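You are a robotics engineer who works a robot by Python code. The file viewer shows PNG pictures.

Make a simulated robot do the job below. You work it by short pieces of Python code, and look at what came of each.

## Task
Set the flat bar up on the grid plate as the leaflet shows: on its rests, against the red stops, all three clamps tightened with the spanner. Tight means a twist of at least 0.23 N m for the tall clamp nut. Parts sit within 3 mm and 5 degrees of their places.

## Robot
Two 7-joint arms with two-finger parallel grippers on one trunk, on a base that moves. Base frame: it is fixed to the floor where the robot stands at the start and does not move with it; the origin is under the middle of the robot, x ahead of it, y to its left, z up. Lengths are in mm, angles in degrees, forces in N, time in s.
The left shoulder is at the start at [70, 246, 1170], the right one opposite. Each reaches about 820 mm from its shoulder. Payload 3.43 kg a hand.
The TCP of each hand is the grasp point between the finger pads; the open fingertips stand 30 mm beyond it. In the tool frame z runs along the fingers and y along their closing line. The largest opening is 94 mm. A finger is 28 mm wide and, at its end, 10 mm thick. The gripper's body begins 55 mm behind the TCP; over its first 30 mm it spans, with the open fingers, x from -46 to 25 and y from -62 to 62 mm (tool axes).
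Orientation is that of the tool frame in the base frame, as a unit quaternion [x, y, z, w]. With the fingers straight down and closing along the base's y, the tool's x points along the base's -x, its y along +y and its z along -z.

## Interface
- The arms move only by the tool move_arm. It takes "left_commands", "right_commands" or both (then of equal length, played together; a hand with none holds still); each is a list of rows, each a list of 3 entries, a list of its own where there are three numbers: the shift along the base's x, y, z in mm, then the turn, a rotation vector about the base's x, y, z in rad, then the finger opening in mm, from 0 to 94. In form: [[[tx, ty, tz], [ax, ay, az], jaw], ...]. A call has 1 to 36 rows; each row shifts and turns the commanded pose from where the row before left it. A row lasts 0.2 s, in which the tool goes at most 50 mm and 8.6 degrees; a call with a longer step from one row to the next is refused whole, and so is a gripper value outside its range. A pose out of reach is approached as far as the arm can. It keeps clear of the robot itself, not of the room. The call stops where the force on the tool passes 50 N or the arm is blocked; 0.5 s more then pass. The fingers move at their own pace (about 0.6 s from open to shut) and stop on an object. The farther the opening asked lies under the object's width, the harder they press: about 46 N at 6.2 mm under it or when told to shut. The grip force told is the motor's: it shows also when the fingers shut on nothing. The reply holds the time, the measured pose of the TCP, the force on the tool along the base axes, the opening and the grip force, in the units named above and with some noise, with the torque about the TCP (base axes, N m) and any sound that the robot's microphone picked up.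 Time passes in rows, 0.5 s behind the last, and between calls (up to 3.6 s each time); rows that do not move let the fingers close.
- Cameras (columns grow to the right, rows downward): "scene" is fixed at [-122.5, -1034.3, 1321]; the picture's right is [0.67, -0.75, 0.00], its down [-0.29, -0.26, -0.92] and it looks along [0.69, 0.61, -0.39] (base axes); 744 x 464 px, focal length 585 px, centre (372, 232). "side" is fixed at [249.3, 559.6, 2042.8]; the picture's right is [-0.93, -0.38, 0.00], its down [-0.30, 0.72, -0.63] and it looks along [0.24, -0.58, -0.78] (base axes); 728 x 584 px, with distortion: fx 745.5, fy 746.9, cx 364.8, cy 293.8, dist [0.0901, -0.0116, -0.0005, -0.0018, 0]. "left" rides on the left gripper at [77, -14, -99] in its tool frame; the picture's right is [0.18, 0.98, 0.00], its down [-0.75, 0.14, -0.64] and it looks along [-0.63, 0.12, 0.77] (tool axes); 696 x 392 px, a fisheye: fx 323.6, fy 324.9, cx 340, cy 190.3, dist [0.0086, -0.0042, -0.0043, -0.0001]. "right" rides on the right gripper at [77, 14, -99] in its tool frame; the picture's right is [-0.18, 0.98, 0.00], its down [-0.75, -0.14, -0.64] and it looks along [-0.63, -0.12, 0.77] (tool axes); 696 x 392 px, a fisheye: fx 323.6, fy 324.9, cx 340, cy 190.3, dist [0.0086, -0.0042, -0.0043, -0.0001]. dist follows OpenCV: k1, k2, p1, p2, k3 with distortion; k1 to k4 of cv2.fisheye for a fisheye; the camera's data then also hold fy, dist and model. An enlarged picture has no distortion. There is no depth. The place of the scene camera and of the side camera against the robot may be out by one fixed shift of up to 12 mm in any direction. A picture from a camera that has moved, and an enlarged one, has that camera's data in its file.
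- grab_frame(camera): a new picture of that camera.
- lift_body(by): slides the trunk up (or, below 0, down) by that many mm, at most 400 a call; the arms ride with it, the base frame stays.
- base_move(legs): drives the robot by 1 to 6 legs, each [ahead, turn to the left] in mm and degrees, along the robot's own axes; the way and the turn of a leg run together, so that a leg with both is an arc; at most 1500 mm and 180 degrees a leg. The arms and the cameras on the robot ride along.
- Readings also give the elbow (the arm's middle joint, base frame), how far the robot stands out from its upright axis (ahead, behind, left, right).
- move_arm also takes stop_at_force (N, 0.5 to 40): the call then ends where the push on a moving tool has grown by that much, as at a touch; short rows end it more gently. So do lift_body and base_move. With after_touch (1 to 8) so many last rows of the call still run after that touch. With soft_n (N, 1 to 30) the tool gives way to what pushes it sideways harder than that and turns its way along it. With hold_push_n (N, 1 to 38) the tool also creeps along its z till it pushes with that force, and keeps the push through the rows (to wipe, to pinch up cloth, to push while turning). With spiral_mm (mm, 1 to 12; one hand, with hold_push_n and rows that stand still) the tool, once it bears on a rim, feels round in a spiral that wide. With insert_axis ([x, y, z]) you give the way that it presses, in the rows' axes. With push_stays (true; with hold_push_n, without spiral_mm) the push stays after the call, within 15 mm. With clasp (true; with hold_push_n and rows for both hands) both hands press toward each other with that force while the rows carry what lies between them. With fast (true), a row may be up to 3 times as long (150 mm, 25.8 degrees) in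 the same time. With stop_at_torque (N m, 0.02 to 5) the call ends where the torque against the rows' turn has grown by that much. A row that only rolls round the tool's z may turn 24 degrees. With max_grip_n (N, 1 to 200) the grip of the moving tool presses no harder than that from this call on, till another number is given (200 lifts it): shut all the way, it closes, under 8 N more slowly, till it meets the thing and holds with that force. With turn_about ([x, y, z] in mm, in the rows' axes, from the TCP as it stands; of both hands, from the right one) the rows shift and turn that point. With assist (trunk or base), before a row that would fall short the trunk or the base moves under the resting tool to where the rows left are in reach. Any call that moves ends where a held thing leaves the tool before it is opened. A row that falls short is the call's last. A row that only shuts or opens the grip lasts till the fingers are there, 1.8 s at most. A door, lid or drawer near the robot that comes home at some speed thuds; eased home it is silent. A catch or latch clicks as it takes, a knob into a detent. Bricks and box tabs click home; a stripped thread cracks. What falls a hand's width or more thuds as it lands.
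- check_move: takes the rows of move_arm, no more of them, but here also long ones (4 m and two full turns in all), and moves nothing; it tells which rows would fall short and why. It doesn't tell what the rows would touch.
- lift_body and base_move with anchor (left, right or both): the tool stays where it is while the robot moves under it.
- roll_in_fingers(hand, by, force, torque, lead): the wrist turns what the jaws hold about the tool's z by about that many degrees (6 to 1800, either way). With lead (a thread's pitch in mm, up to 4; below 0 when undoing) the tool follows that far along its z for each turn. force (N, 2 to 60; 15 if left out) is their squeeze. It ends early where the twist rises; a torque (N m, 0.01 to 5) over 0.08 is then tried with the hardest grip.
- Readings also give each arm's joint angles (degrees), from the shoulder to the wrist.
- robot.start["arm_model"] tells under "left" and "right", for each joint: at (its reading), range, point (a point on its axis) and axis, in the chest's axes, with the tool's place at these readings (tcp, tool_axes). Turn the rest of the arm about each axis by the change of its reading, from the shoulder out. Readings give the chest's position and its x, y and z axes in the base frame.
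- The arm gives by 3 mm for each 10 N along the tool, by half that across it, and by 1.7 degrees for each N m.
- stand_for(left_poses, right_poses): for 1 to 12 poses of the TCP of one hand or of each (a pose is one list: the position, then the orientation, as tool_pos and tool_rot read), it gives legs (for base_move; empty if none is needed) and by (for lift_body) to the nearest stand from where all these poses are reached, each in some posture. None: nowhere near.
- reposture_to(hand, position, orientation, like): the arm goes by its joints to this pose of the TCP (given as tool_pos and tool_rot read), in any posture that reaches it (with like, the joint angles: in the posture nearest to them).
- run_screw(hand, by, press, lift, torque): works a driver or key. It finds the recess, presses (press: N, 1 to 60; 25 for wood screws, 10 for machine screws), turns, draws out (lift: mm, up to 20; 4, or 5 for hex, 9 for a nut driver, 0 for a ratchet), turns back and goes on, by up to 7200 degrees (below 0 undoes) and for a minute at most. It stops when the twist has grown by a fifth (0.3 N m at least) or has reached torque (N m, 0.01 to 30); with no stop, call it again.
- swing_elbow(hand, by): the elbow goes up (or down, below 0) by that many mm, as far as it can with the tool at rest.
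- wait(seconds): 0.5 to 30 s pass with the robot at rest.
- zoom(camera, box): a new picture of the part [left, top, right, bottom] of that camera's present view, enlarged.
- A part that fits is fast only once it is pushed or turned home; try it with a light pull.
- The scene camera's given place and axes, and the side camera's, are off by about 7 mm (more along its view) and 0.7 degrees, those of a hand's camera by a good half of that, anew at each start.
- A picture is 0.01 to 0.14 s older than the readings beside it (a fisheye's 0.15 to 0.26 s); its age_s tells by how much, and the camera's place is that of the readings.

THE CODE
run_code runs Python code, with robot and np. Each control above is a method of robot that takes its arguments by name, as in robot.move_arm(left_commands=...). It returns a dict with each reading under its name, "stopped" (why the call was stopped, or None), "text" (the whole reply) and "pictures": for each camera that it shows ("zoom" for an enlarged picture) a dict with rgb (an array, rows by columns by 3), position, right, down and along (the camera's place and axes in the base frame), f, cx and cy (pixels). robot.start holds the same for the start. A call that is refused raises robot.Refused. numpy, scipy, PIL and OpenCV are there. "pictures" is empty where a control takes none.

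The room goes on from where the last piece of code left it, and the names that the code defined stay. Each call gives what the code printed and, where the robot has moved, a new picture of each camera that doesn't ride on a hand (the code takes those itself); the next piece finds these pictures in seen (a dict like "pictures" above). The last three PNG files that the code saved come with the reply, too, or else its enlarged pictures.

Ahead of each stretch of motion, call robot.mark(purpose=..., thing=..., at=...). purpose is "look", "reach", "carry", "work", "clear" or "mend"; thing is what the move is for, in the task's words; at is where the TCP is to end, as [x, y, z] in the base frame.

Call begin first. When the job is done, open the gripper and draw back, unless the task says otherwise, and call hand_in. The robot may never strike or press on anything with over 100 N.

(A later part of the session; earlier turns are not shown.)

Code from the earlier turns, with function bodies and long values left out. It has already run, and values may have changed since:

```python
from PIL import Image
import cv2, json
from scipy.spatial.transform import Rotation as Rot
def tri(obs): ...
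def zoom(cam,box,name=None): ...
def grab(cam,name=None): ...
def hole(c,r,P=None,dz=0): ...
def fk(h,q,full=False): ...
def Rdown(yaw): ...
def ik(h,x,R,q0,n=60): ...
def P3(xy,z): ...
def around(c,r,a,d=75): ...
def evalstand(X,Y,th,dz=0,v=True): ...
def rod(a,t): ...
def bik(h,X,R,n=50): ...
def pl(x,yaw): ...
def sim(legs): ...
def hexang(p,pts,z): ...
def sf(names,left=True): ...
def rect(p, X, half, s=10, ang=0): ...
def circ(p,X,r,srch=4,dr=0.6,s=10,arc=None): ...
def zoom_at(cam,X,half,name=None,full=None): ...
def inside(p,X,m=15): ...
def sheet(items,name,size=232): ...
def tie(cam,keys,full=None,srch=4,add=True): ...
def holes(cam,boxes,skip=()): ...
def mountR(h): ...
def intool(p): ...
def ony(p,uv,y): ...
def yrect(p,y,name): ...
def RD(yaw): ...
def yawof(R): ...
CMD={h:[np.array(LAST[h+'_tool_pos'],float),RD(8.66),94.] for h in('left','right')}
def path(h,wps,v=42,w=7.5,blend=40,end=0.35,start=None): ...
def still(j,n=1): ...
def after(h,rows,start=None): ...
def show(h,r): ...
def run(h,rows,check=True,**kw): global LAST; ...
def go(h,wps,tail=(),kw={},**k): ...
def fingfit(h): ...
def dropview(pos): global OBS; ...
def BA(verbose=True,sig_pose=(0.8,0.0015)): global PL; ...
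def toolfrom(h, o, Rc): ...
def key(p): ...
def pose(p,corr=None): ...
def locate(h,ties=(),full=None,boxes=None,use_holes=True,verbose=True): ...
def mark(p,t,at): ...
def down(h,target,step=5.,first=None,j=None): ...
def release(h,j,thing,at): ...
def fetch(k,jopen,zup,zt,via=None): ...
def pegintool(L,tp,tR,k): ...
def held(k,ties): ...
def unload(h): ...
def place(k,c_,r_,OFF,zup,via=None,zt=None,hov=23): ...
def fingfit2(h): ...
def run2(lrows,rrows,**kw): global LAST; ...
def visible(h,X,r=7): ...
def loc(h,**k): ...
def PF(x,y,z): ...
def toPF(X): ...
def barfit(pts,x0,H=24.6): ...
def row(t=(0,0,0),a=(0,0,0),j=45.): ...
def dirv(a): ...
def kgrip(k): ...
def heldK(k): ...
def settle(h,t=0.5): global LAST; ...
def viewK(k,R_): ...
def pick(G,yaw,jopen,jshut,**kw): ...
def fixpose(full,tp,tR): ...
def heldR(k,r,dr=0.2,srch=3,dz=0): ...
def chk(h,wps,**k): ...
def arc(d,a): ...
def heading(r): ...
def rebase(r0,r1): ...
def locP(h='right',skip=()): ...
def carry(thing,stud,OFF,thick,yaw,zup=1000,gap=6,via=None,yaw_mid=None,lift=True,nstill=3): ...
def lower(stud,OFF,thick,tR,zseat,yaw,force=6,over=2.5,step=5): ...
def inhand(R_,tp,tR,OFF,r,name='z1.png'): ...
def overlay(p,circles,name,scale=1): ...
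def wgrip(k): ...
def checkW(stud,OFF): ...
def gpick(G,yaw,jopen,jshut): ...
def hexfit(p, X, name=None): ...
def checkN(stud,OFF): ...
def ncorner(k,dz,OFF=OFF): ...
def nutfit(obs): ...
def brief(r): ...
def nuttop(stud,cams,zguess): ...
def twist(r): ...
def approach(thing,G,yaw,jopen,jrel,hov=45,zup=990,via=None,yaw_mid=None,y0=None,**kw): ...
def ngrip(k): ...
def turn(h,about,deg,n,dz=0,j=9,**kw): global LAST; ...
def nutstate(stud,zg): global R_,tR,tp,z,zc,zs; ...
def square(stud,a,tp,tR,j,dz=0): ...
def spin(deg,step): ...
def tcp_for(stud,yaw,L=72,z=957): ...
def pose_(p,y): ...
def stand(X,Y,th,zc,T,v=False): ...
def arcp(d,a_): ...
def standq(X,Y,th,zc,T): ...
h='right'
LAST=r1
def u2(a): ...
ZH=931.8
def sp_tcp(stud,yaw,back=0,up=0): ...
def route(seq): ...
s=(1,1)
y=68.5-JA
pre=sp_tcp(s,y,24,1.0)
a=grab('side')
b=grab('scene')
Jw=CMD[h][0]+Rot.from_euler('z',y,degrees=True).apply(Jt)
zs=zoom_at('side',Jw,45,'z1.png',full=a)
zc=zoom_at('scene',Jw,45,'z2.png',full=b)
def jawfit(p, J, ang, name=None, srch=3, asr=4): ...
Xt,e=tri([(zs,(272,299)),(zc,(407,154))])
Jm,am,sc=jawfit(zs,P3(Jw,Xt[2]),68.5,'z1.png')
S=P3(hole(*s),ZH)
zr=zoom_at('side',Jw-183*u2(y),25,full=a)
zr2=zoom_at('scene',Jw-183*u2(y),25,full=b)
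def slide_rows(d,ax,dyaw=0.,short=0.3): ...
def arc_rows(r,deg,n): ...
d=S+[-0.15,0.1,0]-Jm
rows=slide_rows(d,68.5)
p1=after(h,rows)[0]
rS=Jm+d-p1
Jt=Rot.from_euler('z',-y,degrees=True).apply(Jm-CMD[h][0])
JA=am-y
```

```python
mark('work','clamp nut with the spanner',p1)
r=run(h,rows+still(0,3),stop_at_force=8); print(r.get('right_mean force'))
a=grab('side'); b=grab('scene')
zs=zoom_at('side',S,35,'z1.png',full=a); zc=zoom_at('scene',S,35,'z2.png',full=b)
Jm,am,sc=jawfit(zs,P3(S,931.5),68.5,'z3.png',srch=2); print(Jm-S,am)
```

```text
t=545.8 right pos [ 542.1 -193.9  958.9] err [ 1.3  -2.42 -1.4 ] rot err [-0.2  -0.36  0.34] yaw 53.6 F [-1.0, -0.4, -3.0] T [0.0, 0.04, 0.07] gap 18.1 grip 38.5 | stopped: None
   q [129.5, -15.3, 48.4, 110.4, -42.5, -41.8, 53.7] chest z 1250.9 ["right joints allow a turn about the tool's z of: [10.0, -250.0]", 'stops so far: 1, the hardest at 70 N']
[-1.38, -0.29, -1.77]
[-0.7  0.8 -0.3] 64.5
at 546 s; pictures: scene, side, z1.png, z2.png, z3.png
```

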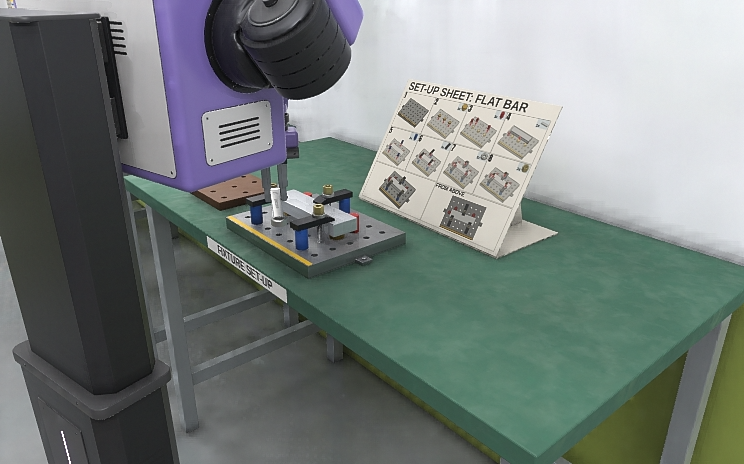

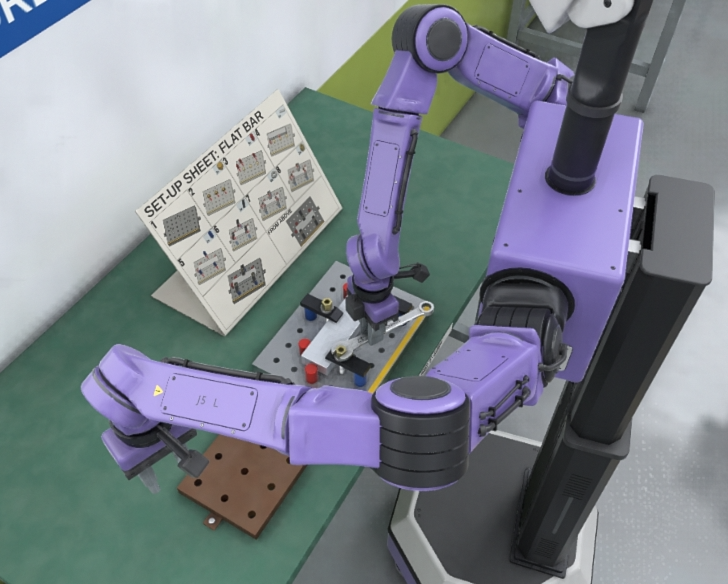

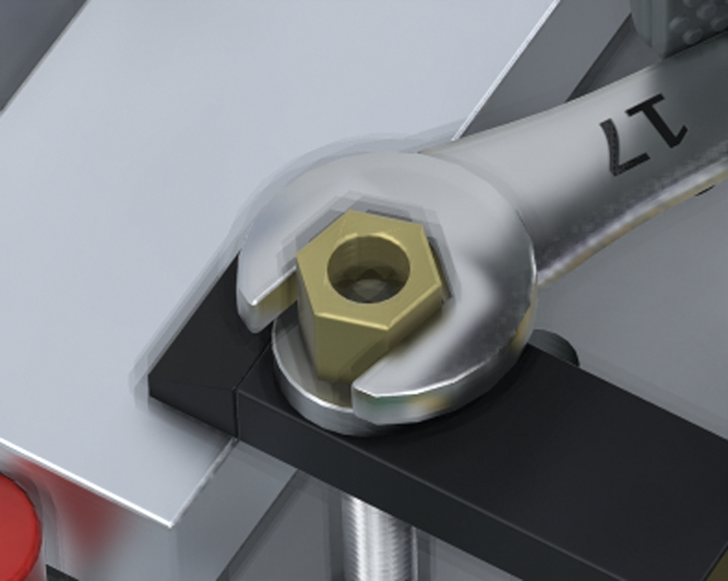

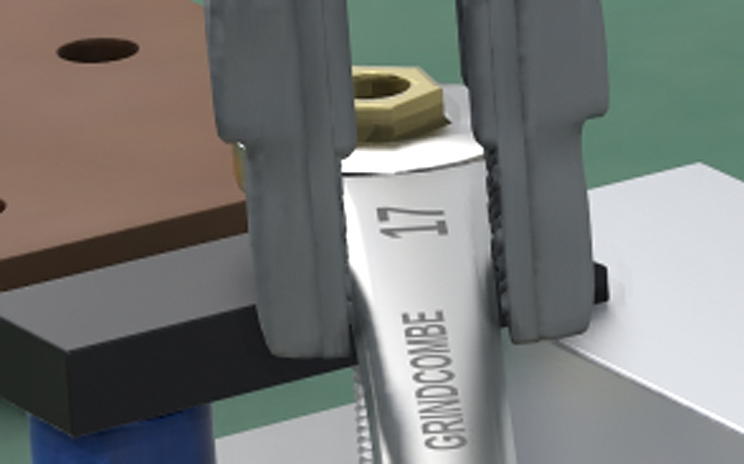

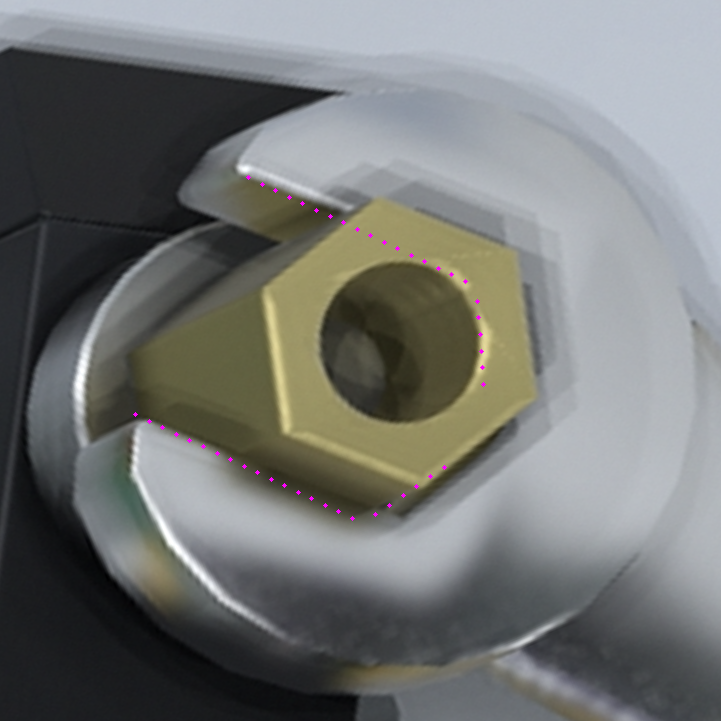

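```python
def tau(r,rS):
    F=np.array(r.get('right_mean force',r['right_ft_force'])); T=r['right_ft_torque'][2]
    return T+np.cross(-rS/1000,F)[2],F,T
def stroke(s,deg,fr=(0.07,0.12,0.14,0.14,0.14,0.13,0.11,0.09,0.06),tq=0.45,nst=5):
    global LAST,rS
    y=yawof(CMD[h][1]); rS=Rot.from_euler('z',y,degrees=True).apply(Jt)+0.4*u2(y+JA); rS[2]=0
    c=robot.check_move(right_commands=arc_rows(rS,deg,len(fr)))['text']
    if 'every row is in reach' not in c: raise RuntimeError(c)
    Rz=Rot.from_euler('z',deg,degrees=True); end=CMD[h][0]+rS-Rz.apply(rS); mark('work','clamp nut with the spanner',end)
    r=robot.move_arm(right_commands=[row((0,0,0),(0,0,np.radians(deg*f)),0) for f in fr]+still(0,nst),turn_about=[float(v) for v in rS],stop_at_torque=tq); LAST=r
    if r['stopped']:
        done=yawof(Rot.from_quat(r['right_tool_rot']))-y-0.3; Rz=Rot.from_euler('z',done,degrees=True); end=CMD[h][0]+rS-Rz.apply(rS); print('turned',done)
    CMD[h][0]=end; CMD[h][1]=Rz*CMD[h][1]; rS=Rz.apply(rS); show(h,r); print('twist about the stud',tau(r,rS)); return r
def nutang(s,name=None):
    S=P3(hole(*s),935.8); z=zoom_at('side',S,30,name); W,rr,sc=circ(z,S,5.3,1.2); an,ap=hexfit(z,W); print('nut',s,(W-S).round(2),'corner',an); return an
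r=stroke(s,-37)
an=nutang(s,'z1.png'); zc=zoom_at('scene',S,45,'z2.png'); IH=zoom('right',[300,150,400,270],'z3.png')
```

```text
t=548.7 right pos [ 518.  -160.8  959.6] err [ 1.53 -3.3  -0.7 ] rot err [-0.81 -0.    0.25] yaw 16.6 F [-3.2, -3.8, -3.2] T [-0.09, 0.16, 0.1] gap 18.1 grip 37.7 | stopped: None
   q [122.0, -15.8, 55.2, 106.0, -48.0, -52.1, 102.0] chest z 1250.3 ["right joints allow a turn about the tool's z of: [20.0, -300.0]", 'stops so far: 1, the hardest at 70 N']
twist about the stud (np.float64(0.2758206046768684), array([-3.53, -3.88, -2.27]), 0.1)
nut (1, 1) [-0.1   0.05  0.  ] corner -24.5
at 549 s; pictures: scene, side, z1.png, z2.png, z3.png
```

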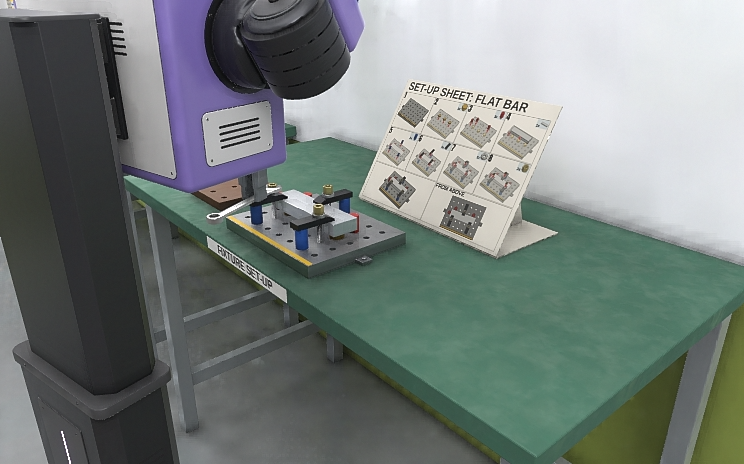

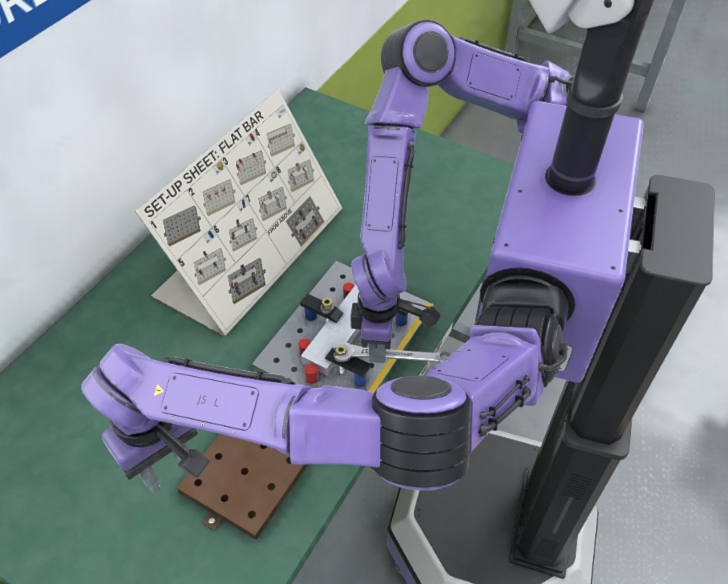

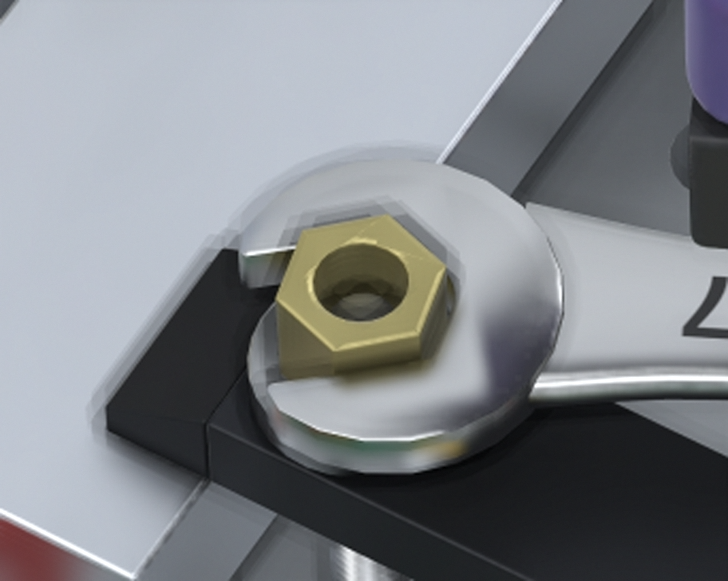

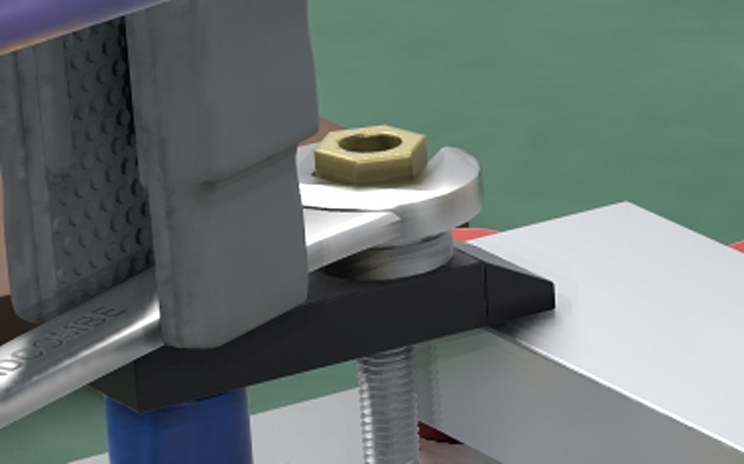

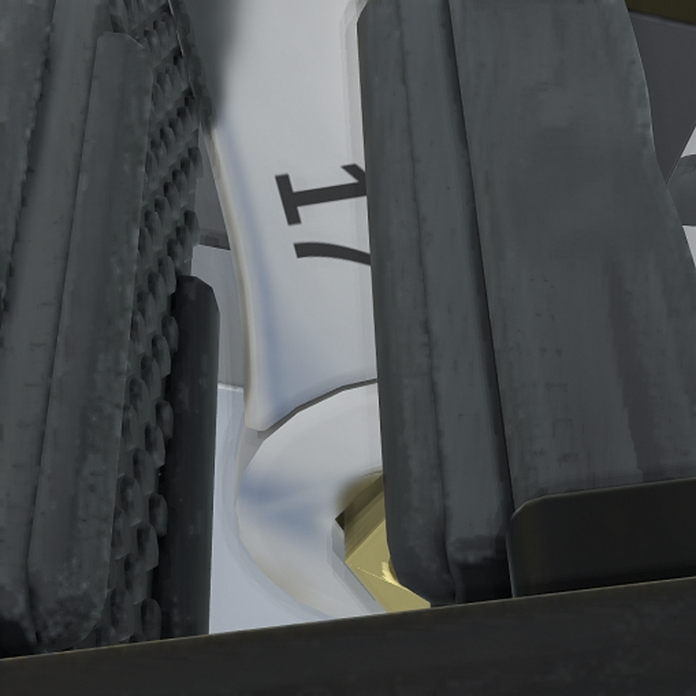

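```python
r=stroke(s,-11,fr=(0.25,0.35,0.25,0.15),nst=6)
an=nutang(s,'z1.png')
```

```text
t=550.8 right pos [ 515.1 -147.3  959.5] err [ 1.17 -2.16 -0.8 ] rot err [-0.92 -0.04  0.09] yaw 5.4 F [-4.3, -4.2, -0.9] T [-0.17, 0.07, -0.1] gap 18.1 grip 37.7 | stopped: None
   q [118.6, -16.0, 57.2, 103.6, -49.7, -56.2, 116.1] chest z 1249.8 ["right joints allow a turn about the tool's z of: [20.0, -310.0]", 'stops so far: 1, the hardest at 70 N']
twist about the stud (np.float64(0.20096799616825492), array([-3.49, -4.97, -0.59]), -0.1)
nut (1, 1) [-0.1  0.1  0. ] corner 24.0
at 551 s; pictures: scene, side, z1.png
```

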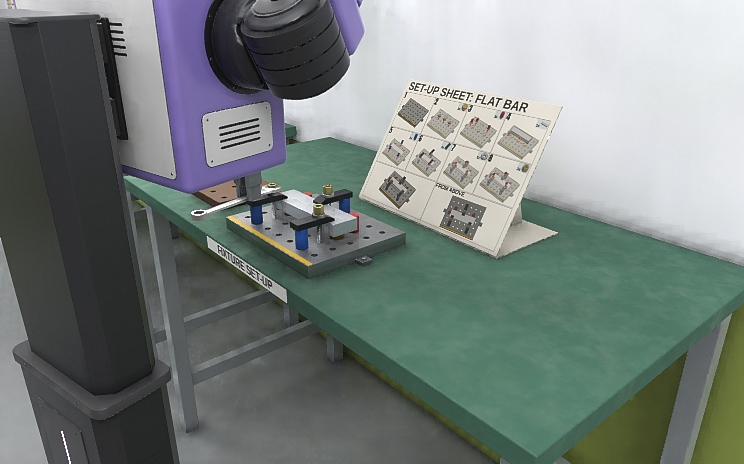

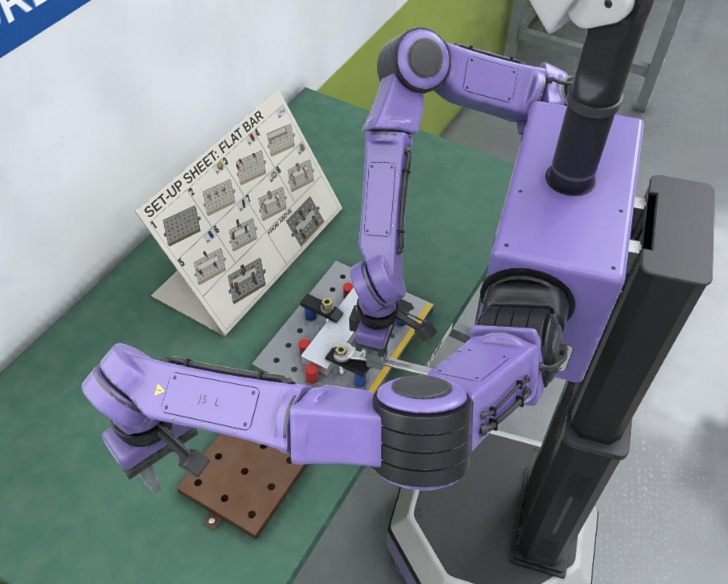

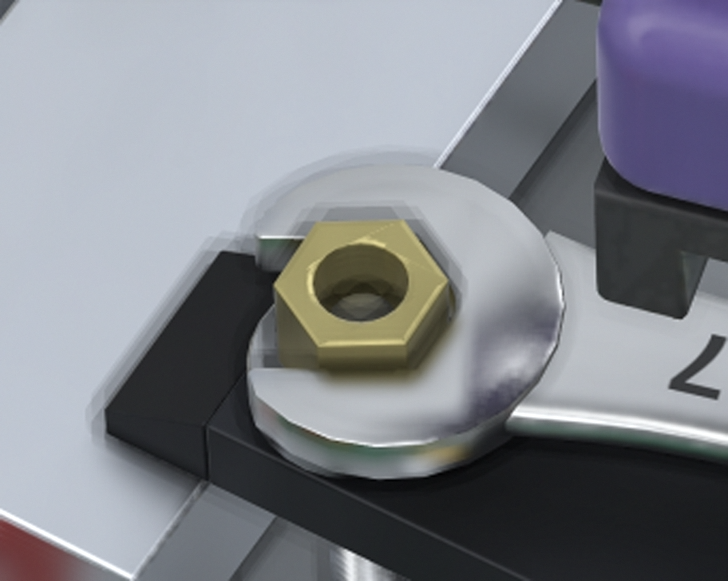

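```python
for i in range(4):
    r=robot.wait(seconds=0.6); LAST=r; print(r['time'],tau(r,rS),r['right_ft_torque'],r['right_tool_pos'],round(yawof(Rot.from_quat(r['right_tool_rot'])),2))
an=nutang(s)
```

```text
551.4 (np.float64(0.14474947491920206), array([-3.63, -4.89, -1.17]), -0.15) [-0.07, 0.06, -0.15] [515.1, -147.2, 959.5] 5.16
552.0 (np.float64(0.17055507843758655), array([-3.6 , -4.67, -1.16]), -0.11) [-0.1, 0.06, -0.11] [515.1, -147.2, 959.5] 5.16
552.6 (np.float64(0.11467979311551998), array([-3.81, -4.45, -1.13]), -0.15) [-0.04, 0.09, -0.15] [515.1, -147.2, 959.5] 5.16
553.2 (np.float64(0.1303766888416541), array([-3.77, -4.38, -1.28]), -0.13) [-0.1, 0.08, -0.13] [515.1, -147.2, 959.4] 5.16
nut (1, 1) [-0.1  0.1  0. ] corner 24.0
at 553 s; pictures: scene, side, 978_zoom.png
```

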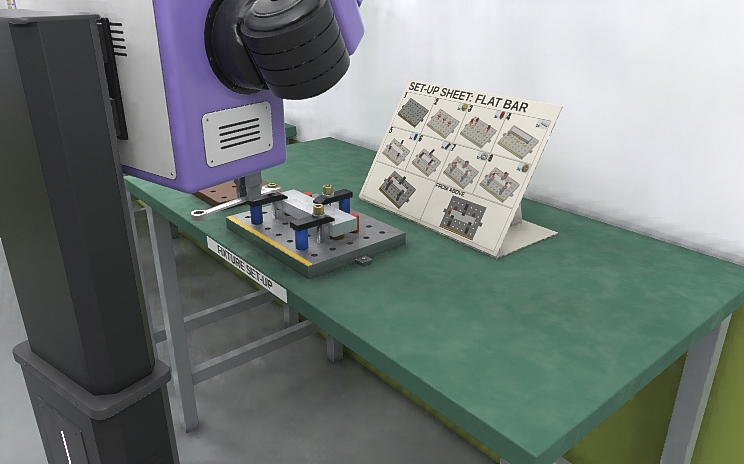

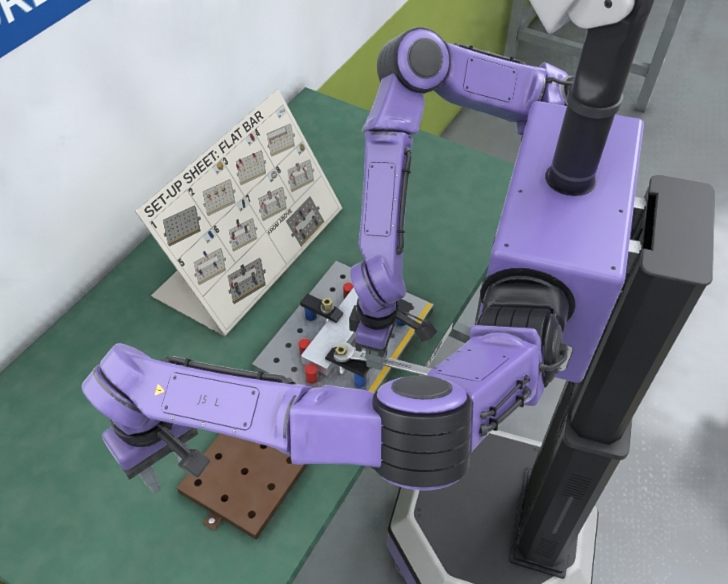

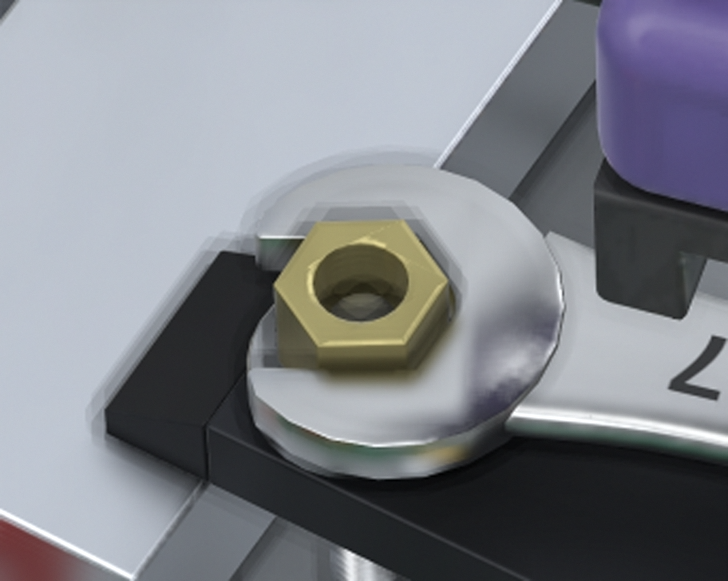

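```python
r=stroke(s,-3,fr=(0.25,0.2,0.17,0.14,0.12,0.12),nst=2,tq=0.4)
print(r['text'])
an=nutang(s,'z1.png')
```

```text
t=554.9 right pos [ 514.5 -143.5  959. ] err [ 0.85 -1.8  -1.3 ] rot err [-0.69 -0.01  0.56] yaw 2.9 F [-3.3, -4.4, -0.6] T [-0.17, 0.15, 0.08] gap 18.1 grip 38.3 | stopped: None
   q [117.7, -16.1, 57.6, 102.9, -50.4, -57.0, 119.3] chest z 1250.7 ["right joints allow a turn about the tool's z of: [30.0, -310.0]", 'stops so far: 1, the hardest at 70 N']
twist about the stud (np.float64(0.3499413450994031), array([-3.77, -4.31, -0.35]), 0.08)
time: 554.9
left_tool_pos: [659.3, 238.8, 1140.4]
left_tool_rot: [0.243, 0.97, -0.001, 0.001]
left_ft_force: [-0.5, 0.1, 0.1]
left_mean force: [0.41, -0.44, -0.28]
left_ft_torque: [-0.01, -0.02, -0.01]
left_finger_gap: 35.8
left_grip_force: 0.1
left_joint angles: [163.1, 55.3, 3.7, 92.7, -30.1, -89.0, -2.9]
left_elbow: [332.5, 210.2, 1403.2]
right_tool_pos: [514.5, -143.5, 959.0]
right_tool_rot: [-0.025, 1.0, -0.006, 0.0]
right_ft_force: [-3.3, -4.4, -0.6]
right_mean force: [-3.77, -4.31, -0.35]
right_ft_torque: [-0.17, 0.15, 0.08]
right_finger_gap: 18.1
right_grip_force: 38.3
right_joint angles: [117.7, -16.1, 57.6, 102.9, -50.4, -57.0, 119.3]
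right_elbow: [564.3, -396.0, 1361.4]
right joints allow a turn about the tool's z of: [30.0, -310.0]
trunk travel left (down, up): [-831.0, 9.0]
robot x, y, heading: [232.6, -284.1, 5.3]
stands out: [531.0, 272.0, 559.0, 314.0]
chest position: [233.3, -285.5, 1250.7]
chest axes: [[0.9955, 0.0947, 0.0007], [-0.0947, 0.9955, 0.0006], [-0.0006, -0.0006, 1.0]]
stops so far: 1, the hardest at 70 N
nut (1, 1) [-0.1  0.1  0. ] corner 21.5
at 555 s; pictures: scene, side, z1.png
```

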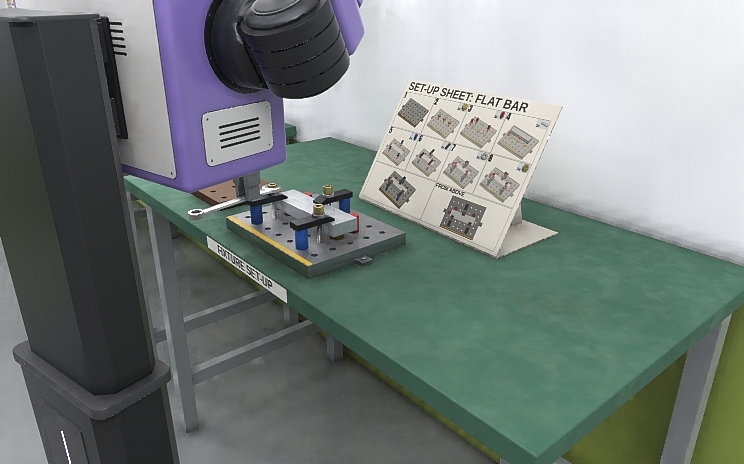

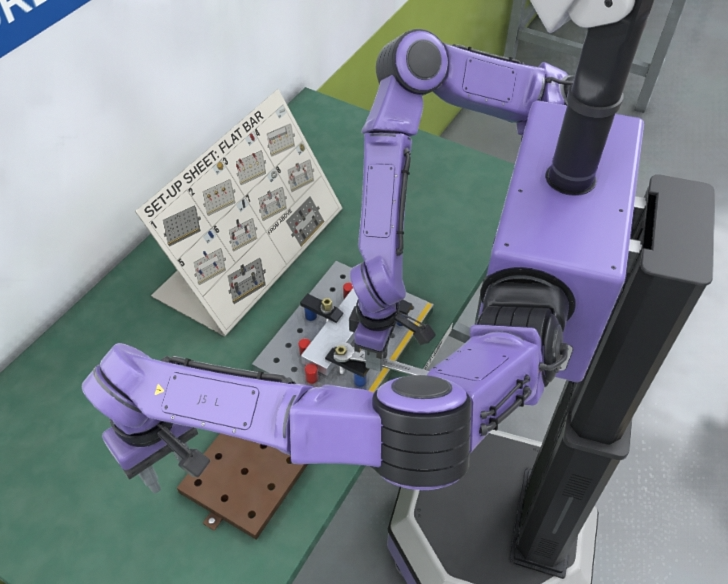

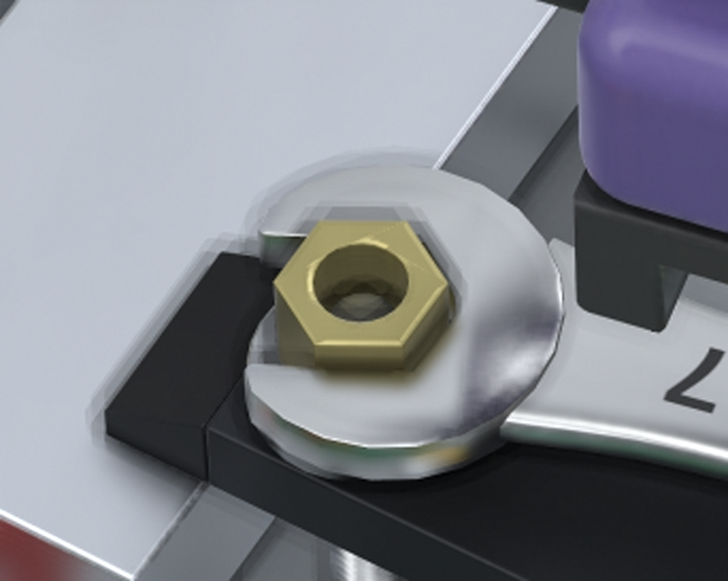

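```python
def leave(ease=3.):
    y=yawof(CMD[h][1]); rS=Rot.from_euler('z',y,degrees=True).apply(Jt)+0.4*u2(y+JA); rS[2]=0
    p=CMD[h][0]+rS-Rot.from_euler('z',ease,degrees=True).apply(rS); y+=ease; ax=u2(y+JA)
    rows=[row(p-2*ax-CMD[h][0],(0,0,np.radians(ease)),0),row(-3*ax+[0,0,1],j=0)]
    return rows,p-14*ax+[0,0,25],y
def look_pre(s,corner):
    global zs,zc,Jw
    y=yawof(CMD[h][1]); a=grab('side'); b=grab('scene'); Jw=CMD[h][0]+Rot.from_euler('z',y,degrees=True).apply(Jt)
    zs=zoom_at('side',Jw,45,'z1.png',full=a); zc=zoom_at('scene',Jw,45,'z2.png',full=b)
    Jm,am,sc=jawfit(zs,Jw,corner,'z3.png'); d=P3(hole(*s),ZH)+[-0.1,0.05,0]-Jm
    print('J',Jm,'-expected',Jm-Jw,'ang',am,'to nut: along',d@u2(corner),'left',d@u2(corner+90),'dz',d[2]); return Jm,am,d
ZH=931.5
rows,p_up,y_up=leave()
s=(3,3); y=28.5-JA-0.3; pre=sp_tcp(s,y,24)
rows+=path(h,[(p_up,y_up,0),(pre+[0,0,24],y,0),(pre,y,0)],start=after(h,rows),blend=[6,14],end=0.2,v=36)+still(0,3)
mark('carry','spanner',pre)
r=run(h,rows); print(r.get('right_mean force'))
Jm,am,d=look_pre(s,28.5)
```

```text
t=557.4 right pos [ 565.7 -255.2  958.3] err [ 2.94  0.1  -1.97] rot err [-0.35  0.08  0.35] yaw 13.1 F [0.5, -0.5, -1.9] T [-0.01, -0.01, -0.02] gap 18.1 grip 38.5 | stopped: None
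   q [118.6, 5.6, 50.3, 118.3, -61.8, -54.7, 103.7] chest z 1250.8 ["right joints allow a turn about the tool's z of: [90.0, -290.0]", 'stops so far: 1, the hardest at 70 N']
[0.14, 0.36, -1.56]
J [ 627.72 -237.95  931.5 ] -expected [1.3 2.1 0. ] ang 29.5 to nut: along 21.79115159767934 left -1.2592159485476533 dz 0.0
at 557 s; pictures: scene, side, z1.png, z2.png, z3.png
```

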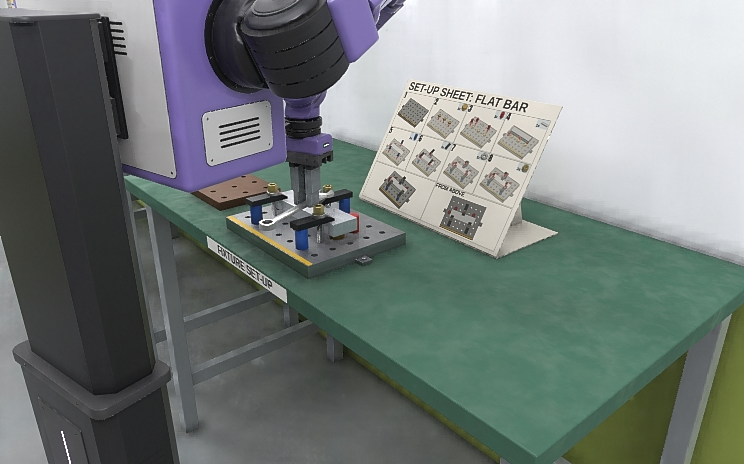

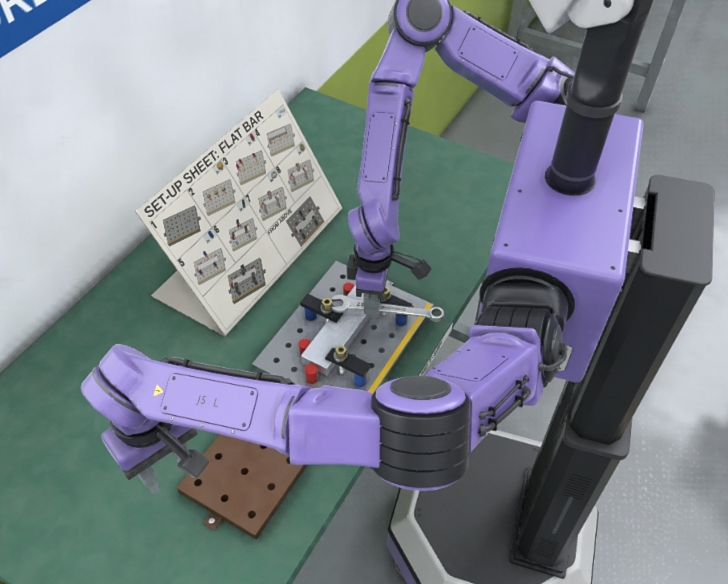

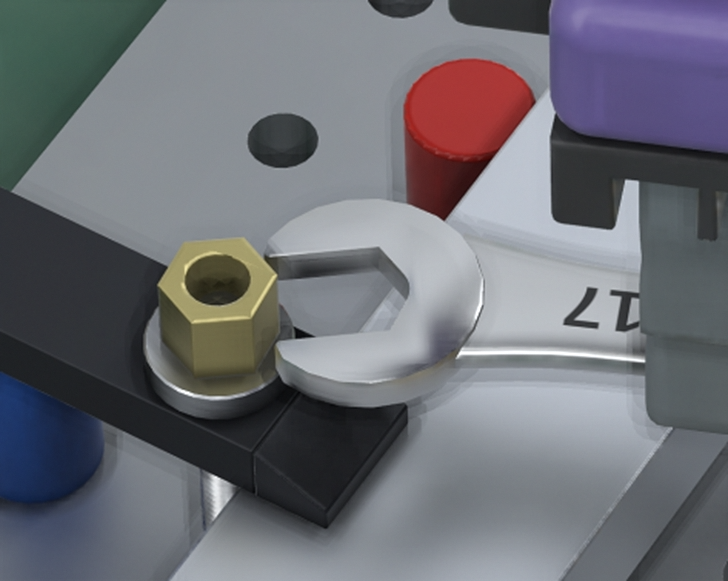

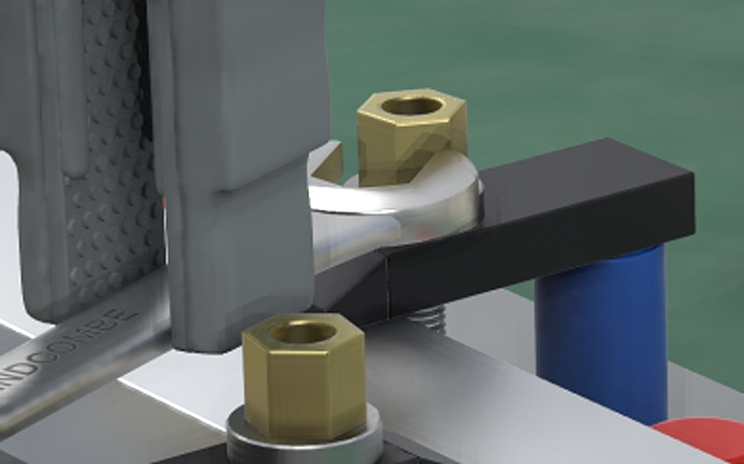

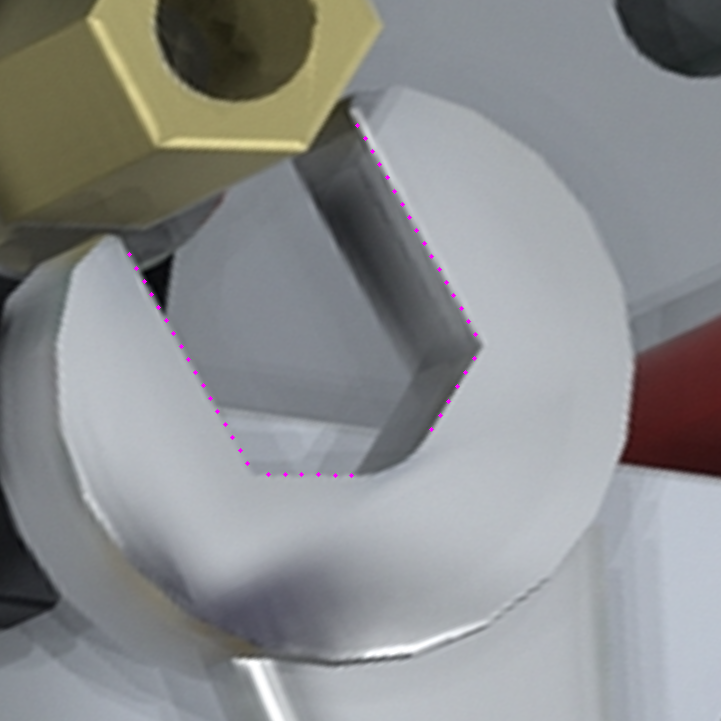

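```python
Xt,e=tri([(zs,(277,345)),(zc,(336,140))]); print(Xt,e)
zt=np.clip(Xt[2],929.8,931.8)
Jm,am,sc=jawfit(zs,P3(Jw,zt),28.5); S=P3(hole(*s),ZH); d=S+[-0.1,0.05,0]-Jm; print('along',d@u2(28.5),'left',d@u2(118.5),'dz',d[2],am)
dyaw=-0.8
# the yaw change about the TCP swings the jaw sideways; take that out
y=yawof(CMD[h][1]); Jt=Rot.from_euler('z',-y,degrees=True).apply(Jm-CMD[h][0]); JA=am-y; print(Jt,JA)
Jn=CMD[h][0]+Rot.from_euler('z',y+dyaw,degrees=True).apply(Jt); d=S+[-0.1,0.05,0]-Jn
rows=slide_rows(d,28.5,dyaw,short=0.6); p1=after(h,rows)[0]; rS=S-p1; rS[2]=0
c=robot.check_move(right_commands=rows+arc_rows(rS,-50,12))['text']; print(c[:300])
if 'every row is in reach' in c and abs(Xt[2]-zt)<0.5:
    mark('work','clamp nut with the spanner',p1)
    r=run(h,rows+still(0,2),stop_at_force=8); print(tau(r,rS))
    an=nutang(s,'z1.png'); zc=zoom_at('scene',S,40,'z2.png')
```

```text
[ 634.59 -223.19  931.37] [0.1, 0.1]
along 21.8388674737053 left -1.171334237281462 dz 0.12691873553296773 29.5
[ 67.17   2.48 -28.9 ] 16.75
every row is in reach
t=559.4 right pos [ 584.9 -246.7  959. ] err [ 3.15 -1.42 -1.4 ] rot err [-0.34 -0.04  0.45] yaw 12.4 F [-1.1, 1.6, -0.9] T [0.03, 0.01, 0.12] gap 18.1 grip 38.1 | stopped: None
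   q [117.5, 5.0, 50.5, 114.1, -59.3, -55.9, 100.9] chest z 1251.3 ["right joints allow a turn about the tool's z of: [100.0, -290.0]", 'stops so far: 1, the hardest at 70 N']
(np.float64(0.03943619688825306), array([-0.81,  1.02, -0.99]), 0.12)
nut (3, 3) [-0.1  -0.05  0.  ] corner 28.0
at 559 s; pictures: scene, side, z1.png, z2.png
```

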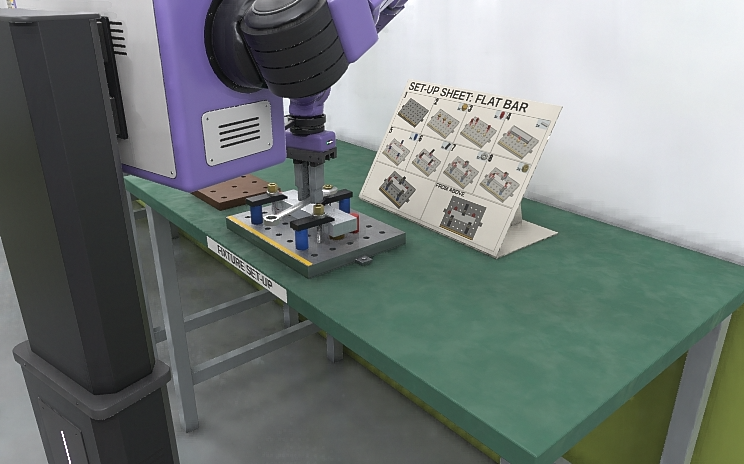

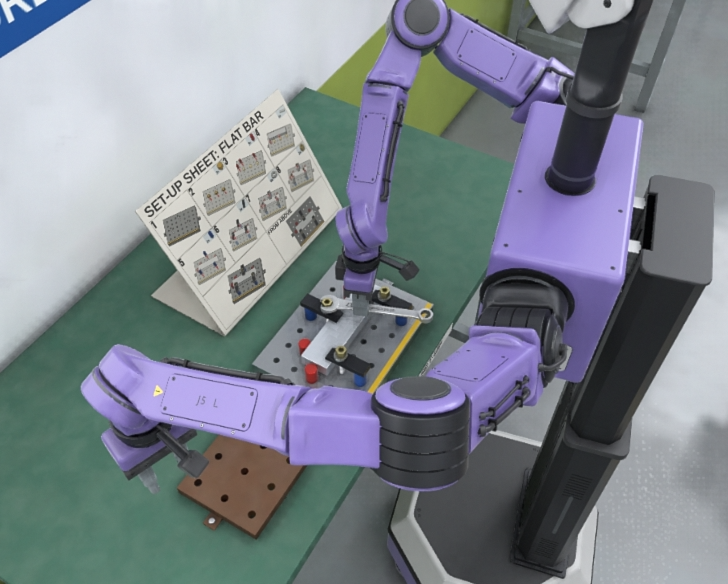

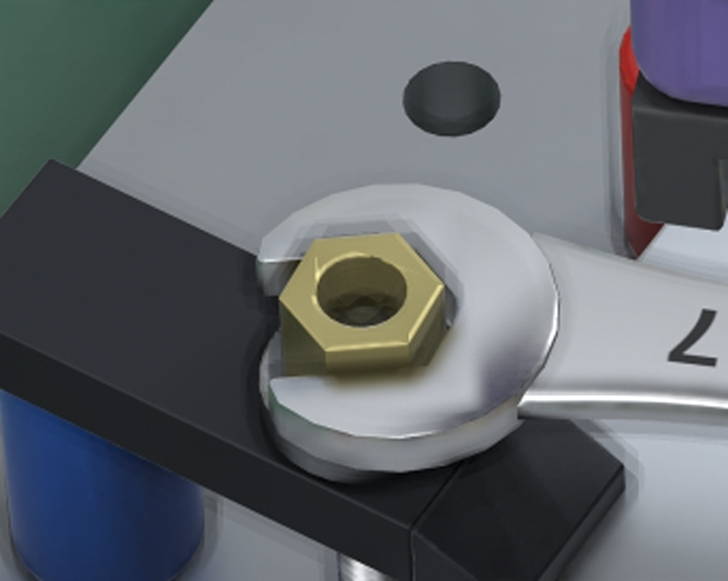

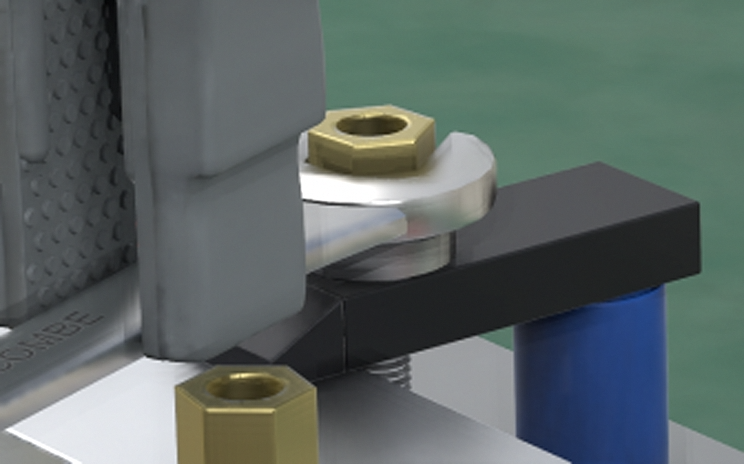

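```python
Jt_cmd=Jt.copy(); Jt=np.array([65.4,2.8,-28.9])
prof=np.array([2.5,4.5,5.5,5.5,5.5,5,4.5,3.5,2.5,1.5,0.9,0.6,0.5])
r=stroke(s,-43,fr=prof/prof.sum(),nst=2,tq=0.5)
print([l for l in r['text'].split('\n') if 'sound' in l or 'heard' in l or 'crack' in l])
an=nutang(s,'z1.png'); zc=zoom_at('scene',S,45,'z2.png'); IH=zoom('right',[300,150,400,270],'z3.png')
```

```text
t=564.1 right pos [ 587.5 -198.5  958.9] err [-0.14 -1.12 -1.5 ] rot err [-0.26  0.79  0.78] yaw -30.3 F [-4.3, 1.8, -2.8] T [0.03, 0.05, 0.39] gap 18.6 grip 39.2 | stopped: None
   q [120.5, -6.8, 48.8, 104.5, -46.5, -51.6, 135.5] chest z 1250.9 ["right joints allow a turn about the tool's z of: [50.0, -330.0]", 'stops so far: 1, the hardest at 70 N']
twist about the stud (np.float64(0.4267966805746721), array([-5.11,  2.14, -2.29]), 0.39)
[]
nut (3, 3) [-1.45  1.05  0.  ] corner -9.5
at 564 s; pictures: scene, side, z1.png, z2.png, z3.png
```

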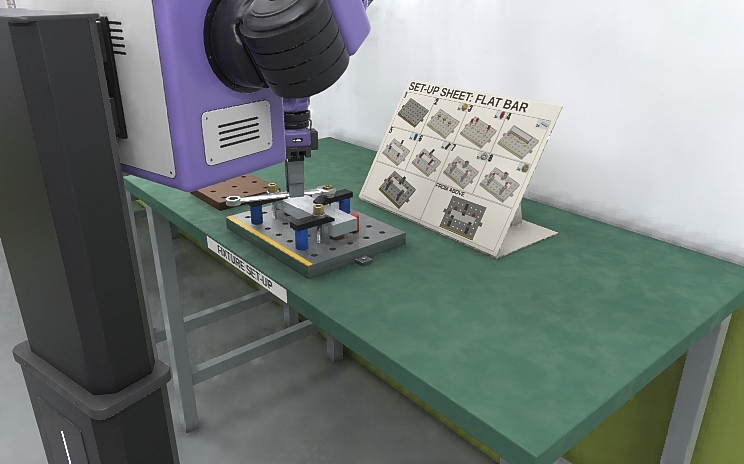

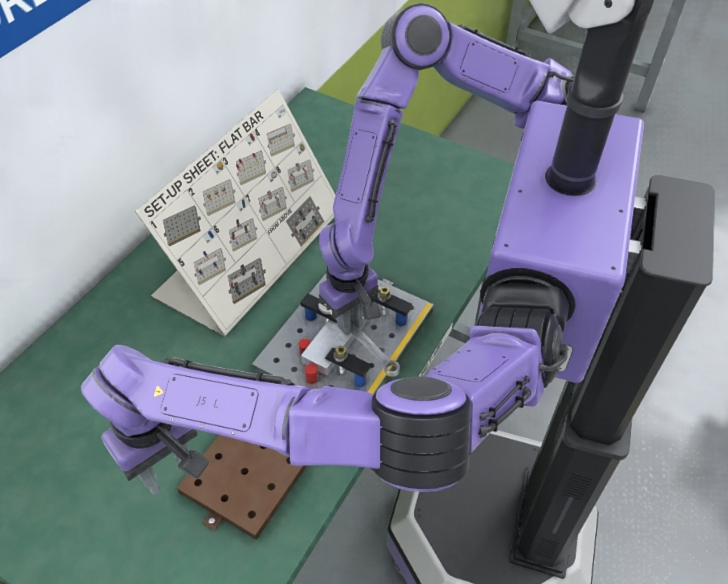

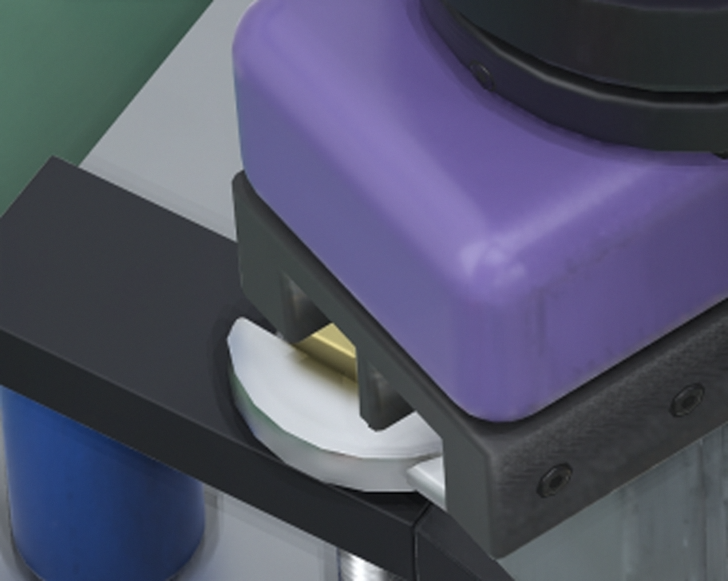

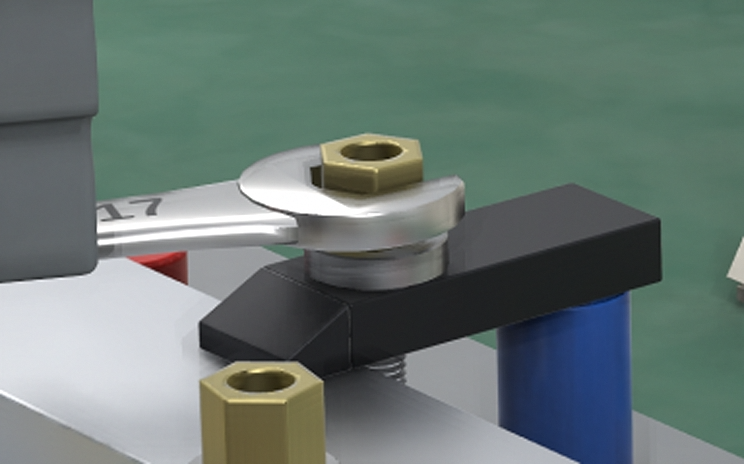

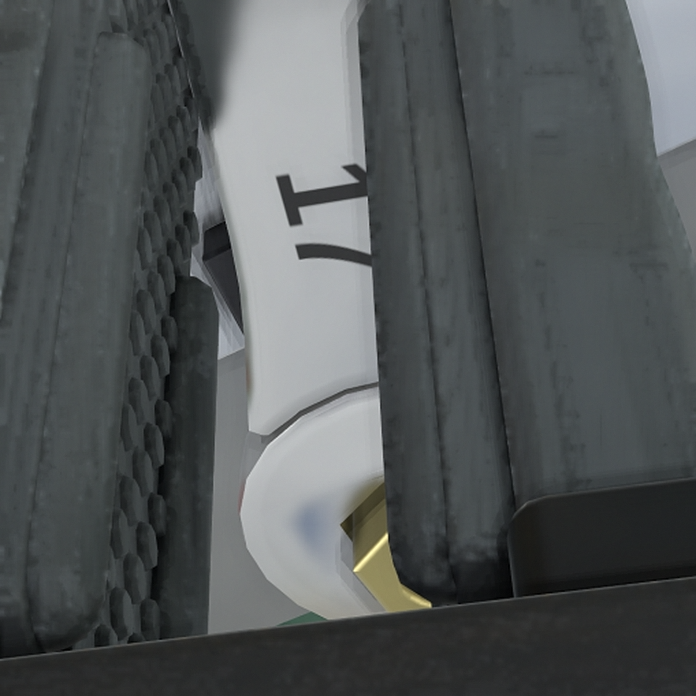

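```python
rows0,p_up,y_up=leave()
s=(5,1)
def plan(y,back,up):
    pre=sp_tcp(s,y,back)
    rows=rows0+path(h,[(p_up,y_up,0),(pre+[0,0,up],y,0),(pre,y,0)],start=after(h,rows0),blend=[6,12],end=0.2,v=36)
    p1=sp_tcp(s,y); rS_=P3(hole(*s),0)-p1; rS_[2]=0
    tail=[row(p1-pre,j=0)]+arc_rows(rS_,-52,8)
    t=robot.check_move(right_commands=rows+tail)['text']; print(y,back,up,len(rows),t[:260]); return rows,pre
for y,back,up in[(10.5-JA,23,22),(10.5-JA,21,19),(70.5-JA,23,22)]: plan(y,back,up)
```

```text
-6.25 23 22 9 every row is in reach
-6.25 21 19 9 every row is in reach
53.75 23 22 16 every row is in reach
at 564 s; pictures: scene, side
```

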